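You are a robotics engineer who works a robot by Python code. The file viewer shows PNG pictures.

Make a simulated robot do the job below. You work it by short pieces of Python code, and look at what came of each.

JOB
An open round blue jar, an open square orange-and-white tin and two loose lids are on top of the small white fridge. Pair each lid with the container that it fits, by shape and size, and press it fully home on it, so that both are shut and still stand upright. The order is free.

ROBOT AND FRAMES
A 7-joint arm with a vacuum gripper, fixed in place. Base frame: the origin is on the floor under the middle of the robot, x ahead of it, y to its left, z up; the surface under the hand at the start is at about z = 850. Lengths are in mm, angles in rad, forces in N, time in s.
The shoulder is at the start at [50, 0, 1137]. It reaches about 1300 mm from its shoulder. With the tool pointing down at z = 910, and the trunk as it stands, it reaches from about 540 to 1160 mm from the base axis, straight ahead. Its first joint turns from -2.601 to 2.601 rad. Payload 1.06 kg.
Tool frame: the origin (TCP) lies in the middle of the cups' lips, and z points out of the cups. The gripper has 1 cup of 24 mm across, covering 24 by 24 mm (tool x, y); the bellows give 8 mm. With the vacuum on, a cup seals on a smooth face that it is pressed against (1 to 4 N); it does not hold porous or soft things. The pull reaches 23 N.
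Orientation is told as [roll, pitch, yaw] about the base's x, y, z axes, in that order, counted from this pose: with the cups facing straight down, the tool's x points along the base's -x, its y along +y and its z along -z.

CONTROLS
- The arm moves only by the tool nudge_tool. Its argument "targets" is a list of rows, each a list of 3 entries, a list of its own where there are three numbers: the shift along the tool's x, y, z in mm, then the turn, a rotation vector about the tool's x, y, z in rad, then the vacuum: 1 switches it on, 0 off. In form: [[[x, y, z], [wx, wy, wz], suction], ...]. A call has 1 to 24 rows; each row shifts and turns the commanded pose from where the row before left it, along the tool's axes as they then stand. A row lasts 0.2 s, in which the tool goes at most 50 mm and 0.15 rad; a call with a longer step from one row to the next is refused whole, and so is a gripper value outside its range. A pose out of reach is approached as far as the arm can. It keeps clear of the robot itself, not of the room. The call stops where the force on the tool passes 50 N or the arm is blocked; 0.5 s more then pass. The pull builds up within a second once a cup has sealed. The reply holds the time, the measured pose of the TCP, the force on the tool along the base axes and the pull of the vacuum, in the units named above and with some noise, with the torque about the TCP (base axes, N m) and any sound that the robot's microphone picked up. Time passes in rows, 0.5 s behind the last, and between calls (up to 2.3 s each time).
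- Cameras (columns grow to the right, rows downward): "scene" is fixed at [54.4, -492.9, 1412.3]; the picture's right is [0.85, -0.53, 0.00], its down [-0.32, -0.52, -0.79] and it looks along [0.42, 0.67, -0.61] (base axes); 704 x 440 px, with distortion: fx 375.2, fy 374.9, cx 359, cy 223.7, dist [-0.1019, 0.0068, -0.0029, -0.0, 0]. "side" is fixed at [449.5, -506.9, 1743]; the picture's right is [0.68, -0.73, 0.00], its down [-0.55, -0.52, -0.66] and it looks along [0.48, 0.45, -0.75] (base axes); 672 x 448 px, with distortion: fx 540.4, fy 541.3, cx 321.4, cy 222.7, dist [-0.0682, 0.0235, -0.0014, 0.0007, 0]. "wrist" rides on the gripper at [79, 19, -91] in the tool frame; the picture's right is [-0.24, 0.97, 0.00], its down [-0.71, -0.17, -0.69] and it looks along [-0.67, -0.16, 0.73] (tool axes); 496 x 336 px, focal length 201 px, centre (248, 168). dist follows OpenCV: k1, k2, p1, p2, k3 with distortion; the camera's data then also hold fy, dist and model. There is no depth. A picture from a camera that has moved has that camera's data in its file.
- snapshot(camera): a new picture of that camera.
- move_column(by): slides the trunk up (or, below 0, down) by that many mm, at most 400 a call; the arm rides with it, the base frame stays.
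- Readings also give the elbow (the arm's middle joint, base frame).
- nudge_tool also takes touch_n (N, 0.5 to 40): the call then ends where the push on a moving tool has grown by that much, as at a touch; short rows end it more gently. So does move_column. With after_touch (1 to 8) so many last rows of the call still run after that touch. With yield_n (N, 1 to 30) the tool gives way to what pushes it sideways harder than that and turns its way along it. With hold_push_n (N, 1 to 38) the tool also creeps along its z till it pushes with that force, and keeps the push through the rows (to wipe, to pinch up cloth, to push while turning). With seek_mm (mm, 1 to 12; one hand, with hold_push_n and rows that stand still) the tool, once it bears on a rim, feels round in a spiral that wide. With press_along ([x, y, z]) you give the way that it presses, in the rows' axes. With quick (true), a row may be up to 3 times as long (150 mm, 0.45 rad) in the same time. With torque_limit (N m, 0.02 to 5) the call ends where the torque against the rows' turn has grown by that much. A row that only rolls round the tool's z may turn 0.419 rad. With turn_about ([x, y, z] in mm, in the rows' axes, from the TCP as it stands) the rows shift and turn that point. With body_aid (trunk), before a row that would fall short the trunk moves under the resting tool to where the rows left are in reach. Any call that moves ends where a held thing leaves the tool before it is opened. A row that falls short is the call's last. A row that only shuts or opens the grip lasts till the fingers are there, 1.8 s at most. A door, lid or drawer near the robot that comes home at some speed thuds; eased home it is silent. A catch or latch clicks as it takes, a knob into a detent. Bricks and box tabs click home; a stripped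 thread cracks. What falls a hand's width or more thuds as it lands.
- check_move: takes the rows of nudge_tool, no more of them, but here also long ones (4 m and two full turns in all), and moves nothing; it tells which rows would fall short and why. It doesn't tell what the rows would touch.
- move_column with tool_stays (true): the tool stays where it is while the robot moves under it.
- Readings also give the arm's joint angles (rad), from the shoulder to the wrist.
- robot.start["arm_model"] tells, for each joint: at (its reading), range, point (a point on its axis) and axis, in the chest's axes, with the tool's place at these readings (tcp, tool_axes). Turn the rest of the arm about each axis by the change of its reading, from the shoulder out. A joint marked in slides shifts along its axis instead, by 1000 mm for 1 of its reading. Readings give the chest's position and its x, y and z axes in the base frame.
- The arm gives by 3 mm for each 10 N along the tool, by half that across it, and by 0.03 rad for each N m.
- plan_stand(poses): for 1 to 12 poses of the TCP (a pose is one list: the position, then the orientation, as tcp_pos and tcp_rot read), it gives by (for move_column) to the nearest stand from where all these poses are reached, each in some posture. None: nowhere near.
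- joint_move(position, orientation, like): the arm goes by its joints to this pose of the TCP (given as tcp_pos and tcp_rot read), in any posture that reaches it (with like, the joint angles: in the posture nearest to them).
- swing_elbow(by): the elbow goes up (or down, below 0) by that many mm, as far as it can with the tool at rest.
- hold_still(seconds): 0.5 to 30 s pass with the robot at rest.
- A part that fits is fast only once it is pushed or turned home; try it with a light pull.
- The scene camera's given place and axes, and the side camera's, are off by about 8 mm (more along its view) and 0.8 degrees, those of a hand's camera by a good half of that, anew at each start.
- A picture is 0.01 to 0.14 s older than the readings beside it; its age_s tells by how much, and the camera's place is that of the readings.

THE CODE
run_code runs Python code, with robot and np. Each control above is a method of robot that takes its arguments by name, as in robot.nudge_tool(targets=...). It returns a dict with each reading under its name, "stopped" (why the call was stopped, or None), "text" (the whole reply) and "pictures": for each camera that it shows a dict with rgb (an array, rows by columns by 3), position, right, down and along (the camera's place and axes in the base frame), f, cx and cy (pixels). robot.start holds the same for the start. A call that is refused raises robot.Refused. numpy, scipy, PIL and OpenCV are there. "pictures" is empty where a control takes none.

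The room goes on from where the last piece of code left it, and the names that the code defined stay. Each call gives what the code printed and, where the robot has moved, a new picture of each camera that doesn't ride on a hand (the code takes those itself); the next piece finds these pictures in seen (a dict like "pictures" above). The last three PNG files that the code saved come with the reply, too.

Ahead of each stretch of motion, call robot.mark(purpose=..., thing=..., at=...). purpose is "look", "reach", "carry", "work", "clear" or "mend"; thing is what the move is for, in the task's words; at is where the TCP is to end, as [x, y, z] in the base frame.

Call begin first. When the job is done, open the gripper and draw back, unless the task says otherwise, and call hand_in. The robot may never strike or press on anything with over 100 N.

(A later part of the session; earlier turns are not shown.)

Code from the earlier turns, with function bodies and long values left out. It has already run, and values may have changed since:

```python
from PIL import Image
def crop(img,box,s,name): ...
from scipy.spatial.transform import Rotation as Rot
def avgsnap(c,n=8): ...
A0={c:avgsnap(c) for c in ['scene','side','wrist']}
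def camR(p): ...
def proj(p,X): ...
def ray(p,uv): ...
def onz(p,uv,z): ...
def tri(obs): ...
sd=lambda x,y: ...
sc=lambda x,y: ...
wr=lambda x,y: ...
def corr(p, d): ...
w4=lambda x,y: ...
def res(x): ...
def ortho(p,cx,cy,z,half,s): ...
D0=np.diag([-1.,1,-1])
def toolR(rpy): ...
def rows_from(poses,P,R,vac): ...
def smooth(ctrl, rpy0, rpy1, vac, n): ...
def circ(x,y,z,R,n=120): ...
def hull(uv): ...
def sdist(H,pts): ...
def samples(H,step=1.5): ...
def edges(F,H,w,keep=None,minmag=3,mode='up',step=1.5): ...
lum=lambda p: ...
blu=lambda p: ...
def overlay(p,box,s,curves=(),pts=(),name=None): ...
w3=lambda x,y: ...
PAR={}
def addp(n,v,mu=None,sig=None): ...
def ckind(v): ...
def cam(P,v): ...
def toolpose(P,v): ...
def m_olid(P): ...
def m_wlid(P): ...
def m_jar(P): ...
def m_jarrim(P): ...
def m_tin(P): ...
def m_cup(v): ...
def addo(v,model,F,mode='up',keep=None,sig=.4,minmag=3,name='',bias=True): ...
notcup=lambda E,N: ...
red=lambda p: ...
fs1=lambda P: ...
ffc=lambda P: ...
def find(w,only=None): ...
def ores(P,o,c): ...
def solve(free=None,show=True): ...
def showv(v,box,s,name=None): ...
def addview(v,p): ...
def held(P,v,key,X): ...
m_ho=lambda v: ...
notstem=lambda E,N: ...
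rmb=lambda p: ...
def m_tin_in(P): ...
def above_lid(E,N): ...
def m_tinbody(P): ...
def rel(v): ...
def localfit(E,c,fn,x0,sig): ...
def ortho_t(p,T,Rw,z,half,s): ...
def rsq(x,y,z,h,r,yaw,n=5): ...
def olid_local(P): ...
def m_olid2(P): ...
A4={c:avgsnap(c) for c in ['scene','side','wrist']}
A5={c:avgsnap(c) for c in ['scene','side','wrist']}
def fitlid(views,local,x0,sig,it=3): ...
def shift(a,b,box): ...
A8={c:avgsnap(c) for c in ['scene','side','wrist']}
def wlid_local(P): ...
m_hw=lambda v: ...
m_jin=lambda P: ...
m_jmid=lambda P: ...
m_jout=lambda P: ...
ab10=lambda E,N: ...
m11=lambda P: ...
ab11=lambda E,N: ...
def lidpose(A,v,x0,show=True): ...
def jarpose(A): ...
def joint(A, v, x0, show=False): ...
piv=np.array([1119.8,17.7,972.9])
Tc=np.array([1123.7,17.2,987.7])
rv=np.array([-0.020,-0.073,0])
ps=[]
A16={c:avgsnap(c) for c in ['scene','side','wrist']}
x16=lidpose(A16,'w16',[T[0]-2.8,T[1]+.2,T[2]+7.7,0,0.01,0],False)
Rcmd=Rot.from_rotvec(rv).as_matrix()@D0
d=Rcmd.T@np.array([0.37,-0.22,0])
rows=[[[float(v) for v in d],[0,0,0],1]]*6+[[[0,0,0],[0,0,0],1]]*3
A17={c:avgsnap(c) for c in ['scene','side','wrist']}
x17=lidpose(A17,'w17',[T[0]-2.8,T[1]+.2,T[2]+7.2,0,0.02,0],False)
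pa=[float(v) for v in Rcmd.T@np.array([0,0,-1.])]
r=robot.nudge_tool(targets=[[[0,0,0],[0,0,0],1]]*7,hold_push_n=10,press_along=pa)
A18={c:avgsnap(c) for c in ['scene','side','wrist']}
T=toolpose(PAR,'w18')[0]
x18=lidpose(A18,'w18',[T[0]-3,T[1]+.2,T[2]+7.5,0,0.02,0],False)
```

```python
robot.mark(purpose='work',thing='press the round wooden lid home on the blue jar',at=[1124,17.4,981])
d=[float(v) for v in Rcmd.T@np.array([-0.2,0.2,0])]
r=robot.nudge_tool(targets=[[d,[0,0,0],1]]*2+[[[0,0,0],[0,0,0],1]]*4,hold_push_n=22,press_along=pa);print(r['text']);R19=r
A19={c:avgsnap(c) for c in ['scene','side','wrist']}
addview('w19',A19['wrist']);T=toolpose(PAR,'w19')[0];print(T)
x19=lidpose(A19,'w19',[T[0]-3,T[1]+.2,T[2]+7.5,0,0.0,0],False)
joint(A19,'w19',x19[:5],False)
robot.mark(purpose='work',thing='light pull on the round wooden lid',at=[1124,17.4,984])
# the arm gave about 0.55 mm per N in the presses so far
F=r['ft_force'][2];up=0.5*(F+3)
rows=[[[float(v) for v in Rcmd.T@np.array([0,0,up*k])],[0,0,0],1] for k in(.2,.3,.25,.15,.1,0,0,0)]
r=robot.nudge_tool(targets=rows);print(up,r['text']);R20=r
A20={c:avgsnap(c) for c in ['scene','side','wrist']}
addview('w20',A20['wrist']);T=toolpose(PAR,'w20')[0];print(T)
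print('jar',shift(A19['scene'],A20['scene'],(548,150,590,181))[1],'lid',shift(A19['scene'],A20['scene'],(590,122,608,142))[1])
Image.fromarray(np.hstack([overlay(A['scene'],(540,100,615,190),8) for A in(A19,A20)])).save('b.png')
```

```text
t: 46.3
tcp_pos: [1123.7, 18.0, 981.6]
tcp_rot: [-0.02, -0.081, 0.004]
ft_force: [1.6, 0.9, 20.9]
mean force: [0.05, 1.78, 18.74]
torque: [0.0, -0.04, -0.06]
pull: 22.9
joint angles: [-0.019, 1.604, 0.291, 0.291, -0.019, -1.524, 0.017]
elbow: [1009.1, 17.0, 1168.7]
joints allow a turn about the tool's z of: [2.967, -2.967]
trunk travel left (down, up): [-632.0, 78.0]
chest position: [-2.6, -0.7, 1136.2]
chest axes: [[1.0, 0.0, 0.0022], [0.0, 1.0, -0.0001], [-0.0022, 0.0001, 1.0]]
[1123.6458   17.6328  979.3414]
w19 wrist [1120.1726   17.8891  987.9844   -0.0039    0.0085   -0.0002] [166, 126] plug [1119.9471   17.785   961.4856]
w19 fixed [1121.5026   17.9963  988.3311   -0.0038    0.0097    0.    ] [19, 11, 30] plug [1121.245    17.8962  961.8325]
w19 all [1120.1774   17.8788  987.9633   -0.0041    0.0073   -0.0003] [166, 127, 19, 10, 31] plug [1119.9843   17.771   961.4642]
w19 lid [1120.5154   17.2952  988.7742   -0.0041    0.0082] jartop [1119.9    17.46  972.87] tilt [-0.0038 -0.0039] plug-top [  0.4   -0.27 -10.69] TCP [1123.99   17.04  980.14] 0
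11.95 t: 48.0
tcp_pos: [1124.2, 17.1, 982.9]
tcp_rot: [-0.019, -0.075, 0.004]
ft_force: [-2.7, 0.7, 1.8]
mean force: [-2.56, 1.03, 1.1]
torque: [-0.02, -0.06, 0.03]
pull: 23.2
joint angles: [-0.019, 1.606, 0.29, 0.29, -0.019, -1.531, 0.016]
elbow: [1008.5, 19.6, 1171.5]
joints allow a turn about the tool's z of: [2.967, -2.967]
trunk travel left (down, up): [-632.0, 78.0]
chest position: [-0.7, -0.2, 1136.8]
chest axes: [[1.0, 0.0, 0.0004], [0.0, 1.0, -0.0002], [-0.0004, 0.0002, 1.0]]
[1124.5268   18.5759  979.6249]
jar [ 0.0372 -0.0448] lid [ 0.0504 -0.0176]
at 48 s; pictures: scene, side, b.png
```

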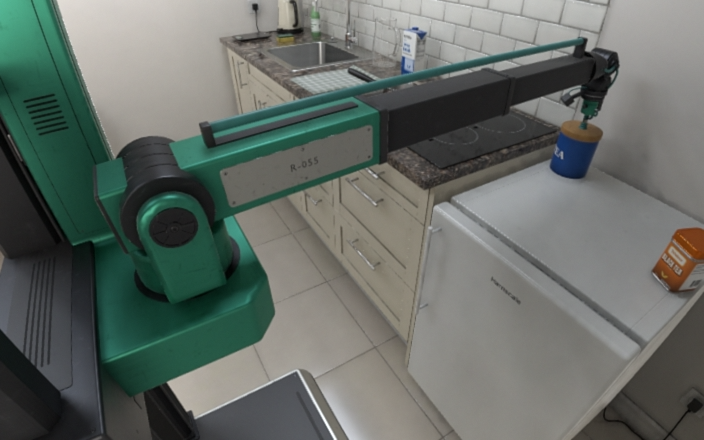

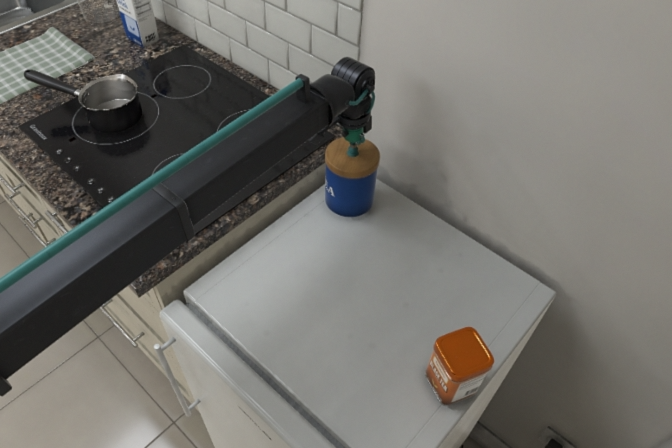

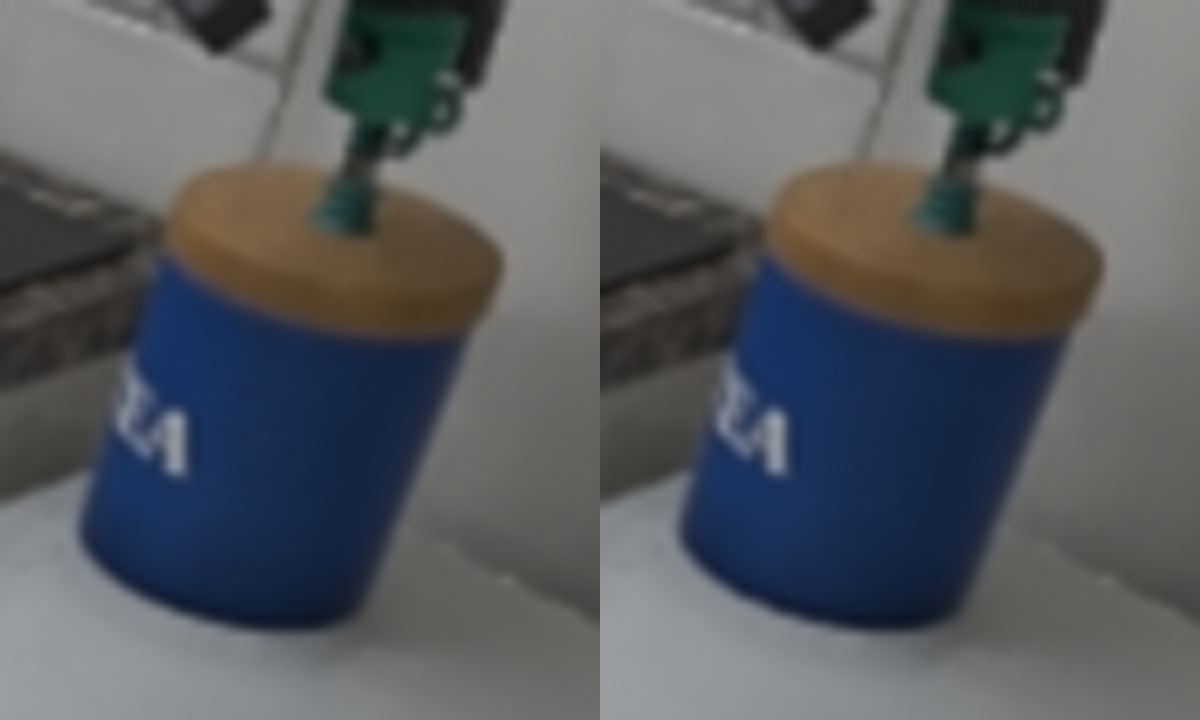

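```python
robot.mark(purpose='work',thing='light pull on the round wooden lid',at=[1123.6,17.4,984])
rows=[[[float(v) for v in Rcmd.T@np.array([-0.7,0.2,4.])*k],[0,0,0],1] for k in(.3,.4,.3,0,0,0)]
r=robot.nudge_tool(targets=rows);print(r['text']);R21=r
A21={c:avgsnap(c) for c in ['scene','side','wrist']}
print('jar',shift(A19['scene'],A21['scene'],(548,150,590,181))[1],'lid',shift(A19['scene'],A21['scene'],(590,122,608,142))[1])
Image.fromarray(np.hstack([overlay(A['scene'],(540,100,615,190),8) for A in(A19,A21)])).save('b.png')
```

```text
t: 49.3
tcp_pos: [1124.1, 15.6, 984.0]
tcp_rot: [-0.017, -0.074, 0.006]
ft_force: [-0.6, 0.7, -3.1]
mean force: [-0.71, 1.26, -3.66]
torque: [0.03, -0.05, 0.02]
pull: 23.2
joint angles: [-0.019, 1.607, 0.29, 0.29, -0.019, -1.534, 0.016]
elbow: [1010.5, 19.4, 1173.2]
joints allow a turn about the tool's z of: [2.967, -2.967]
trunk travel left (down, up): [-632.0, 78.0]
chest position: [0.7, 0.3, 1136.5]
chest axes: [[1.0, 0.0001, -0.0002], [-0.0001, 1.0, -0.0002], [0.0002, 0.0002, 1.0]]
jar [ 0.2041 -0.1037] lid [ 0.3322 -0.0548]
at 49 s; pictures: scene, side, b.png
```

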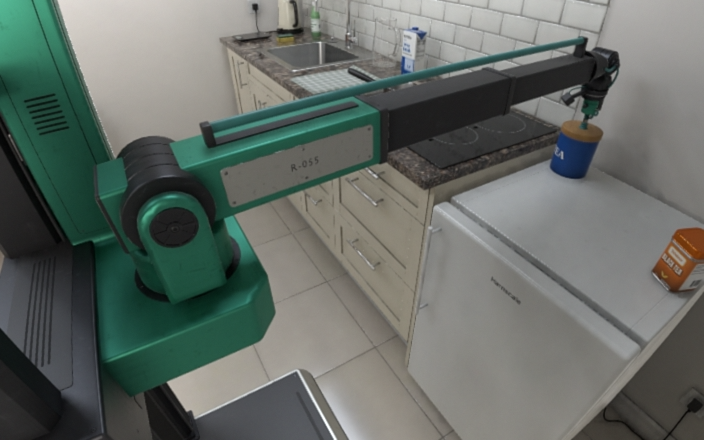

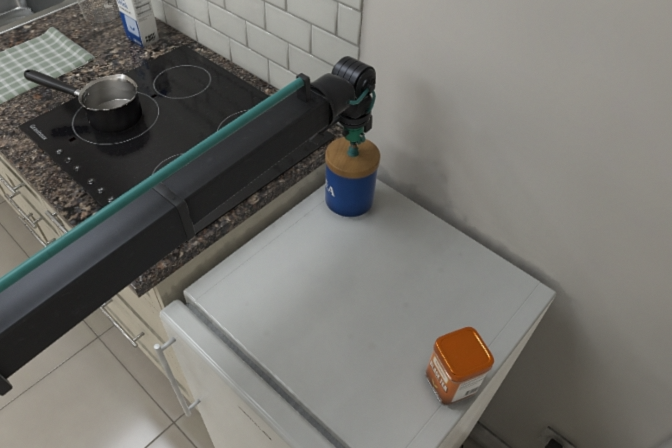

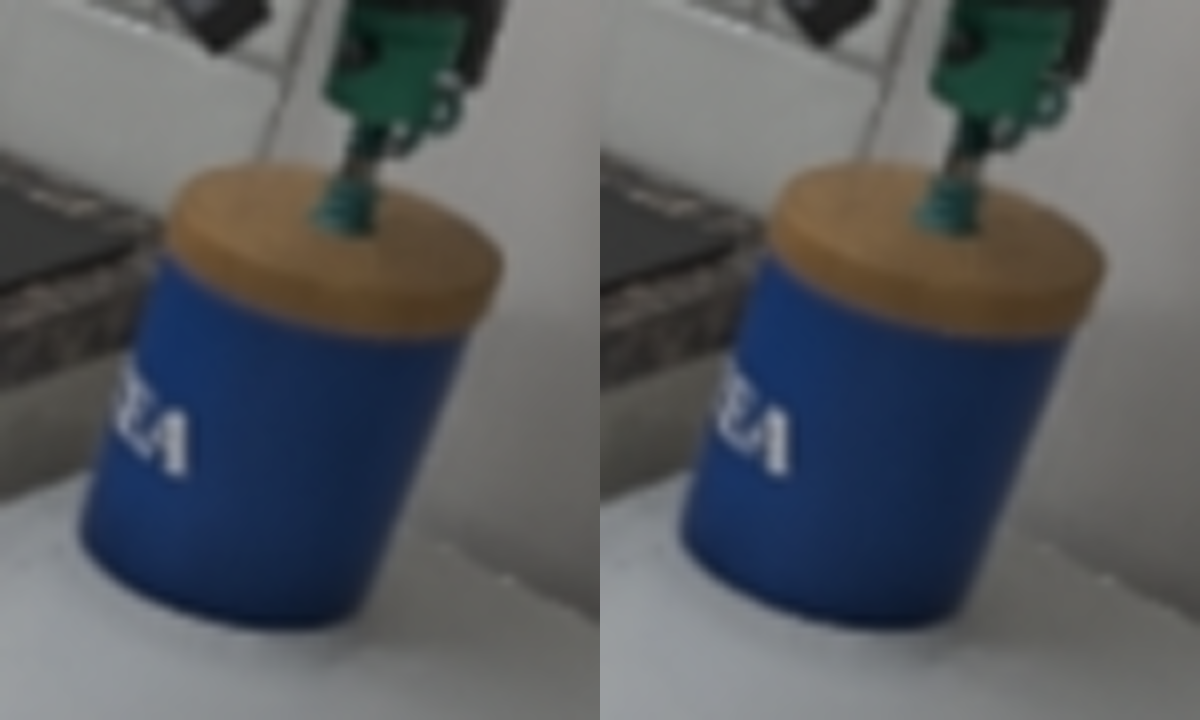

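```python
E_=np.array([990,10,1120.])
robot.mark(purpose='clear',thing='round wooden lid on the blue jar',at=[float(v) for v in E_])
Pc=np.array([1123.8,17,984.5])
rows,ps=smooth([Pc,[1123.8,17,1060],[1090,15,1100],E_],Rot.from_rotvec(rv).as_euler('xyz'),[0,0,0],0,11)
rows=[[[0,0,0],[0,0,0],0]]*4+rows
r=robot.nudge_tool(targets=rows);print(r['text']);R22=r
A22={c:avgsnap(c) for c in ['scene','side','wrist']}
print('jar',shift(A19['scene'],A22['scene'],(548,150,590,181))[1],'lid',shift(A19['scene'],A22['scene'],(592,122,608,142))[1])
print(jarpose(A22),'tin',shift(A0['scene'],A22['scene'],(660,258,684,280))[1],'tin lid',shift(A8['scene'],A22['scene'],(668,225,700,258))[1])
Image.fromarray(np.hstack([overlay(A22['scene'],(540,100,615,190),8),overlay(A22['scene'],(634,210,704,300),8)])).save('b.png')
crop(A22['side']['rgb'],(280,110,540,420),3,'a.png')
crop(A22['wrist']['rgb'],(0,0,496,336),2,'c.png')
```

```text
t: 53.2
tcp_pos: [989.7, 10.5, 1120.0]
tcp_rot: [-0.006, -0.004, -0.006]
ft_force: [0.8, 0.0, -0.5]
torque: [-0.02, -0.01, -0.02]
pull: 0.1
joint angles: [-0.012, 1.756, 0.237, 0.237, -0.003, -1.752, 0.016]
elbow: [892.2, 8.5, 1291.9]
joints allow a turn about the tool's z of: [2.967, -2.967]
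trunk travel left (down, up): [-632.0, 78.0]
chest position: [0.5, 0.2, 1136.5]
chest axes: [[1.0, 0.0, 0.0], [0.0, 1.0, -0.0001], [0.0, 0.0001, 1.0]]
jar [-0.0283 -0.1134] lid [0.338  0.3017]
(array([1119.9156,   16.8184,  849.3728,   -0.006 ,    0.0095,    0.    ]), array([1121.0908,   17.5643,  972.865 ])) tin [-0.0786 -0.0826] tin lid [-0.3761 -0.4474]
at 53 s; pictures: scene, side, b.png, a.png, c.png
```

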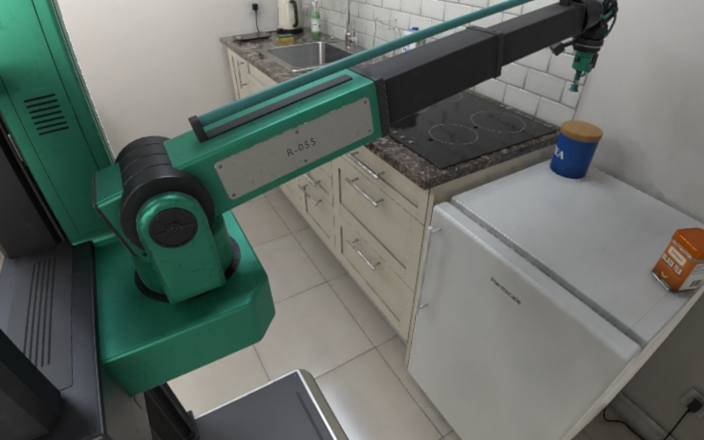

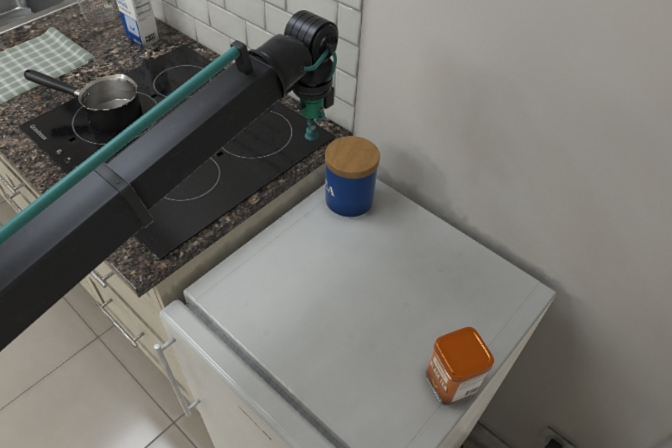

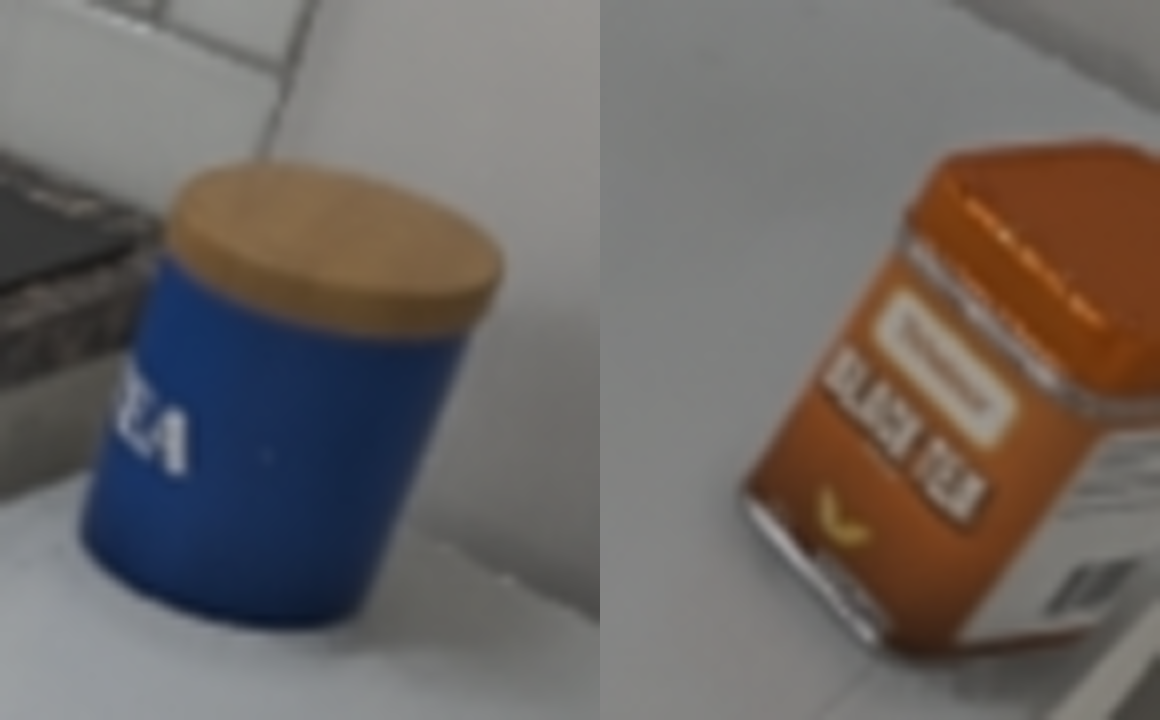

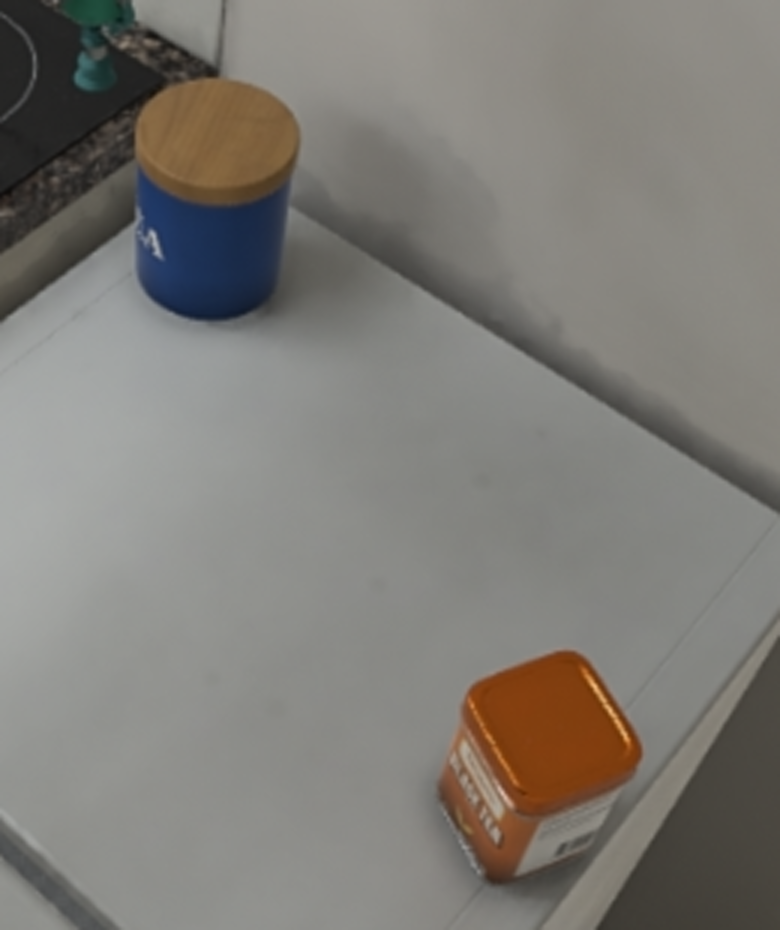

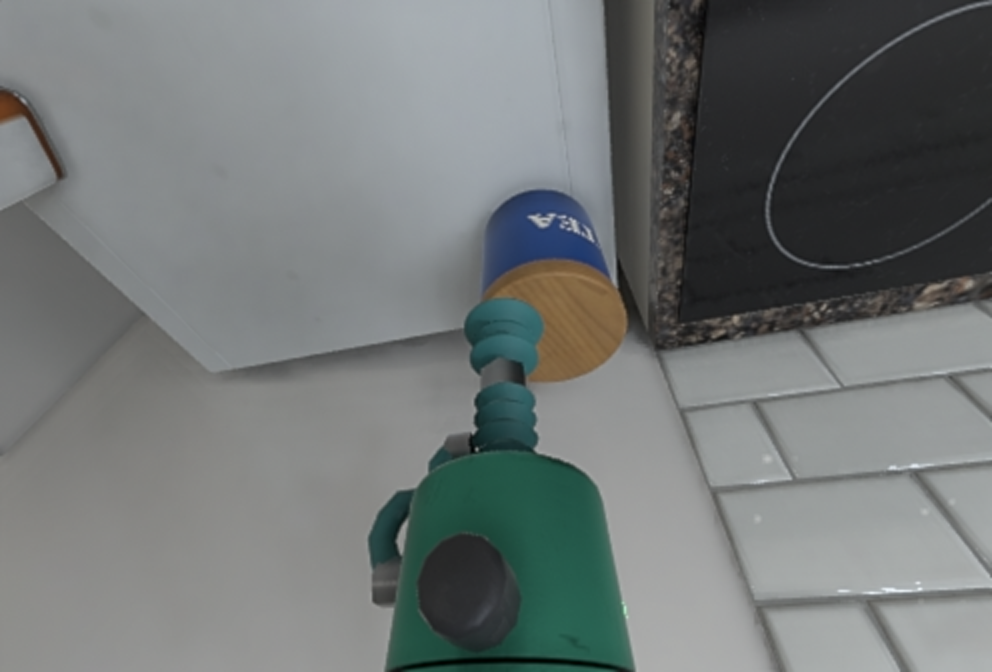

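```python
for nm,A in(('touch',A4),('pressed',A5),('after',A8),('end',A22)):
    vs=[(cam(PAR,'side'),blu(A['side']),lambda E,N:(E[:,0]>488)&(E[:,1]>349)&(E[:,1]<367)|(E[:,0]<437)&(E[:,1]>342)&(E[:,1]<349),1.5),
        (cam(PAR,'scene'),blu(A['scene']),lambda E,N:(E[:,1]<237)&(E[:,0]<699),1.5)]
    print('tin lid',nm,fitlid(vs,olid_local(PAR),np.array([911.2,-404.3,964.5,0,0,-.45]),np.array([.01,.01,3,.0001,.0001,.0001])))
for nm,A in(('pressed',A19),('end',A22)):
    vs=[(cam(PAR,'side'),blu(A['side']),lambda E,N:((E[:,0]>370)&(E[:,1]<166)),1.5),
        (cam(PAR,'side'),-red(A['side']),lambda E,N:((E[:,0]<329)&(E[:,1]<158)),1.5),
        (cam(PAR,'scene'),blu(A['scene']),lambda E,N:(N[:,1]<.5)&(abs(E[:,0]-585)>5)&~((E[:,0]<565)&(E[:,1]>125)),1.5)]
    print('jar lid',nm,fitlid(vs,wlid_local(PAR),np.array([1121,17.5,988.5,0,0,0]),np.array([4,4,4,.08,.08,.001]),it=5))
```

```text
tin lid touch (array([ 911.1994, -404.2984,  965.6653,    0.    ,    0.    ,   -0.45  ]), [18, 21])
tin lid pressed (array([ 911.2005, -404.3011,  964.3656,   -0.    ,   -0.    ,   -0.45  ]), [18, 22])
tin lid after (array([ 911.2003, -404.3006,  964.6347,   -0.    ,   -0.    ,   -0.45  ]), [18, 22])
tin lid end (array([ 911.2004, -404.3005,  964.648 ,   -0.    ,   -0.    ,   -0.45  ]), [18, 22])
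jar lid pressed (array([1121.498 ,   17.9737,  988.2597,   -0.0018,    0.0087,    0.    ]), [19, 11, 29])
jar lid end (array([1122.0641,   17.8649,  988.7806,   -0.0005,    0.0126,    0.    ]), [19, 11, 29])
at 53 s; pictures: none, as the robot has not moved
```

Request:
hand_in()

```text
Handed in.
```

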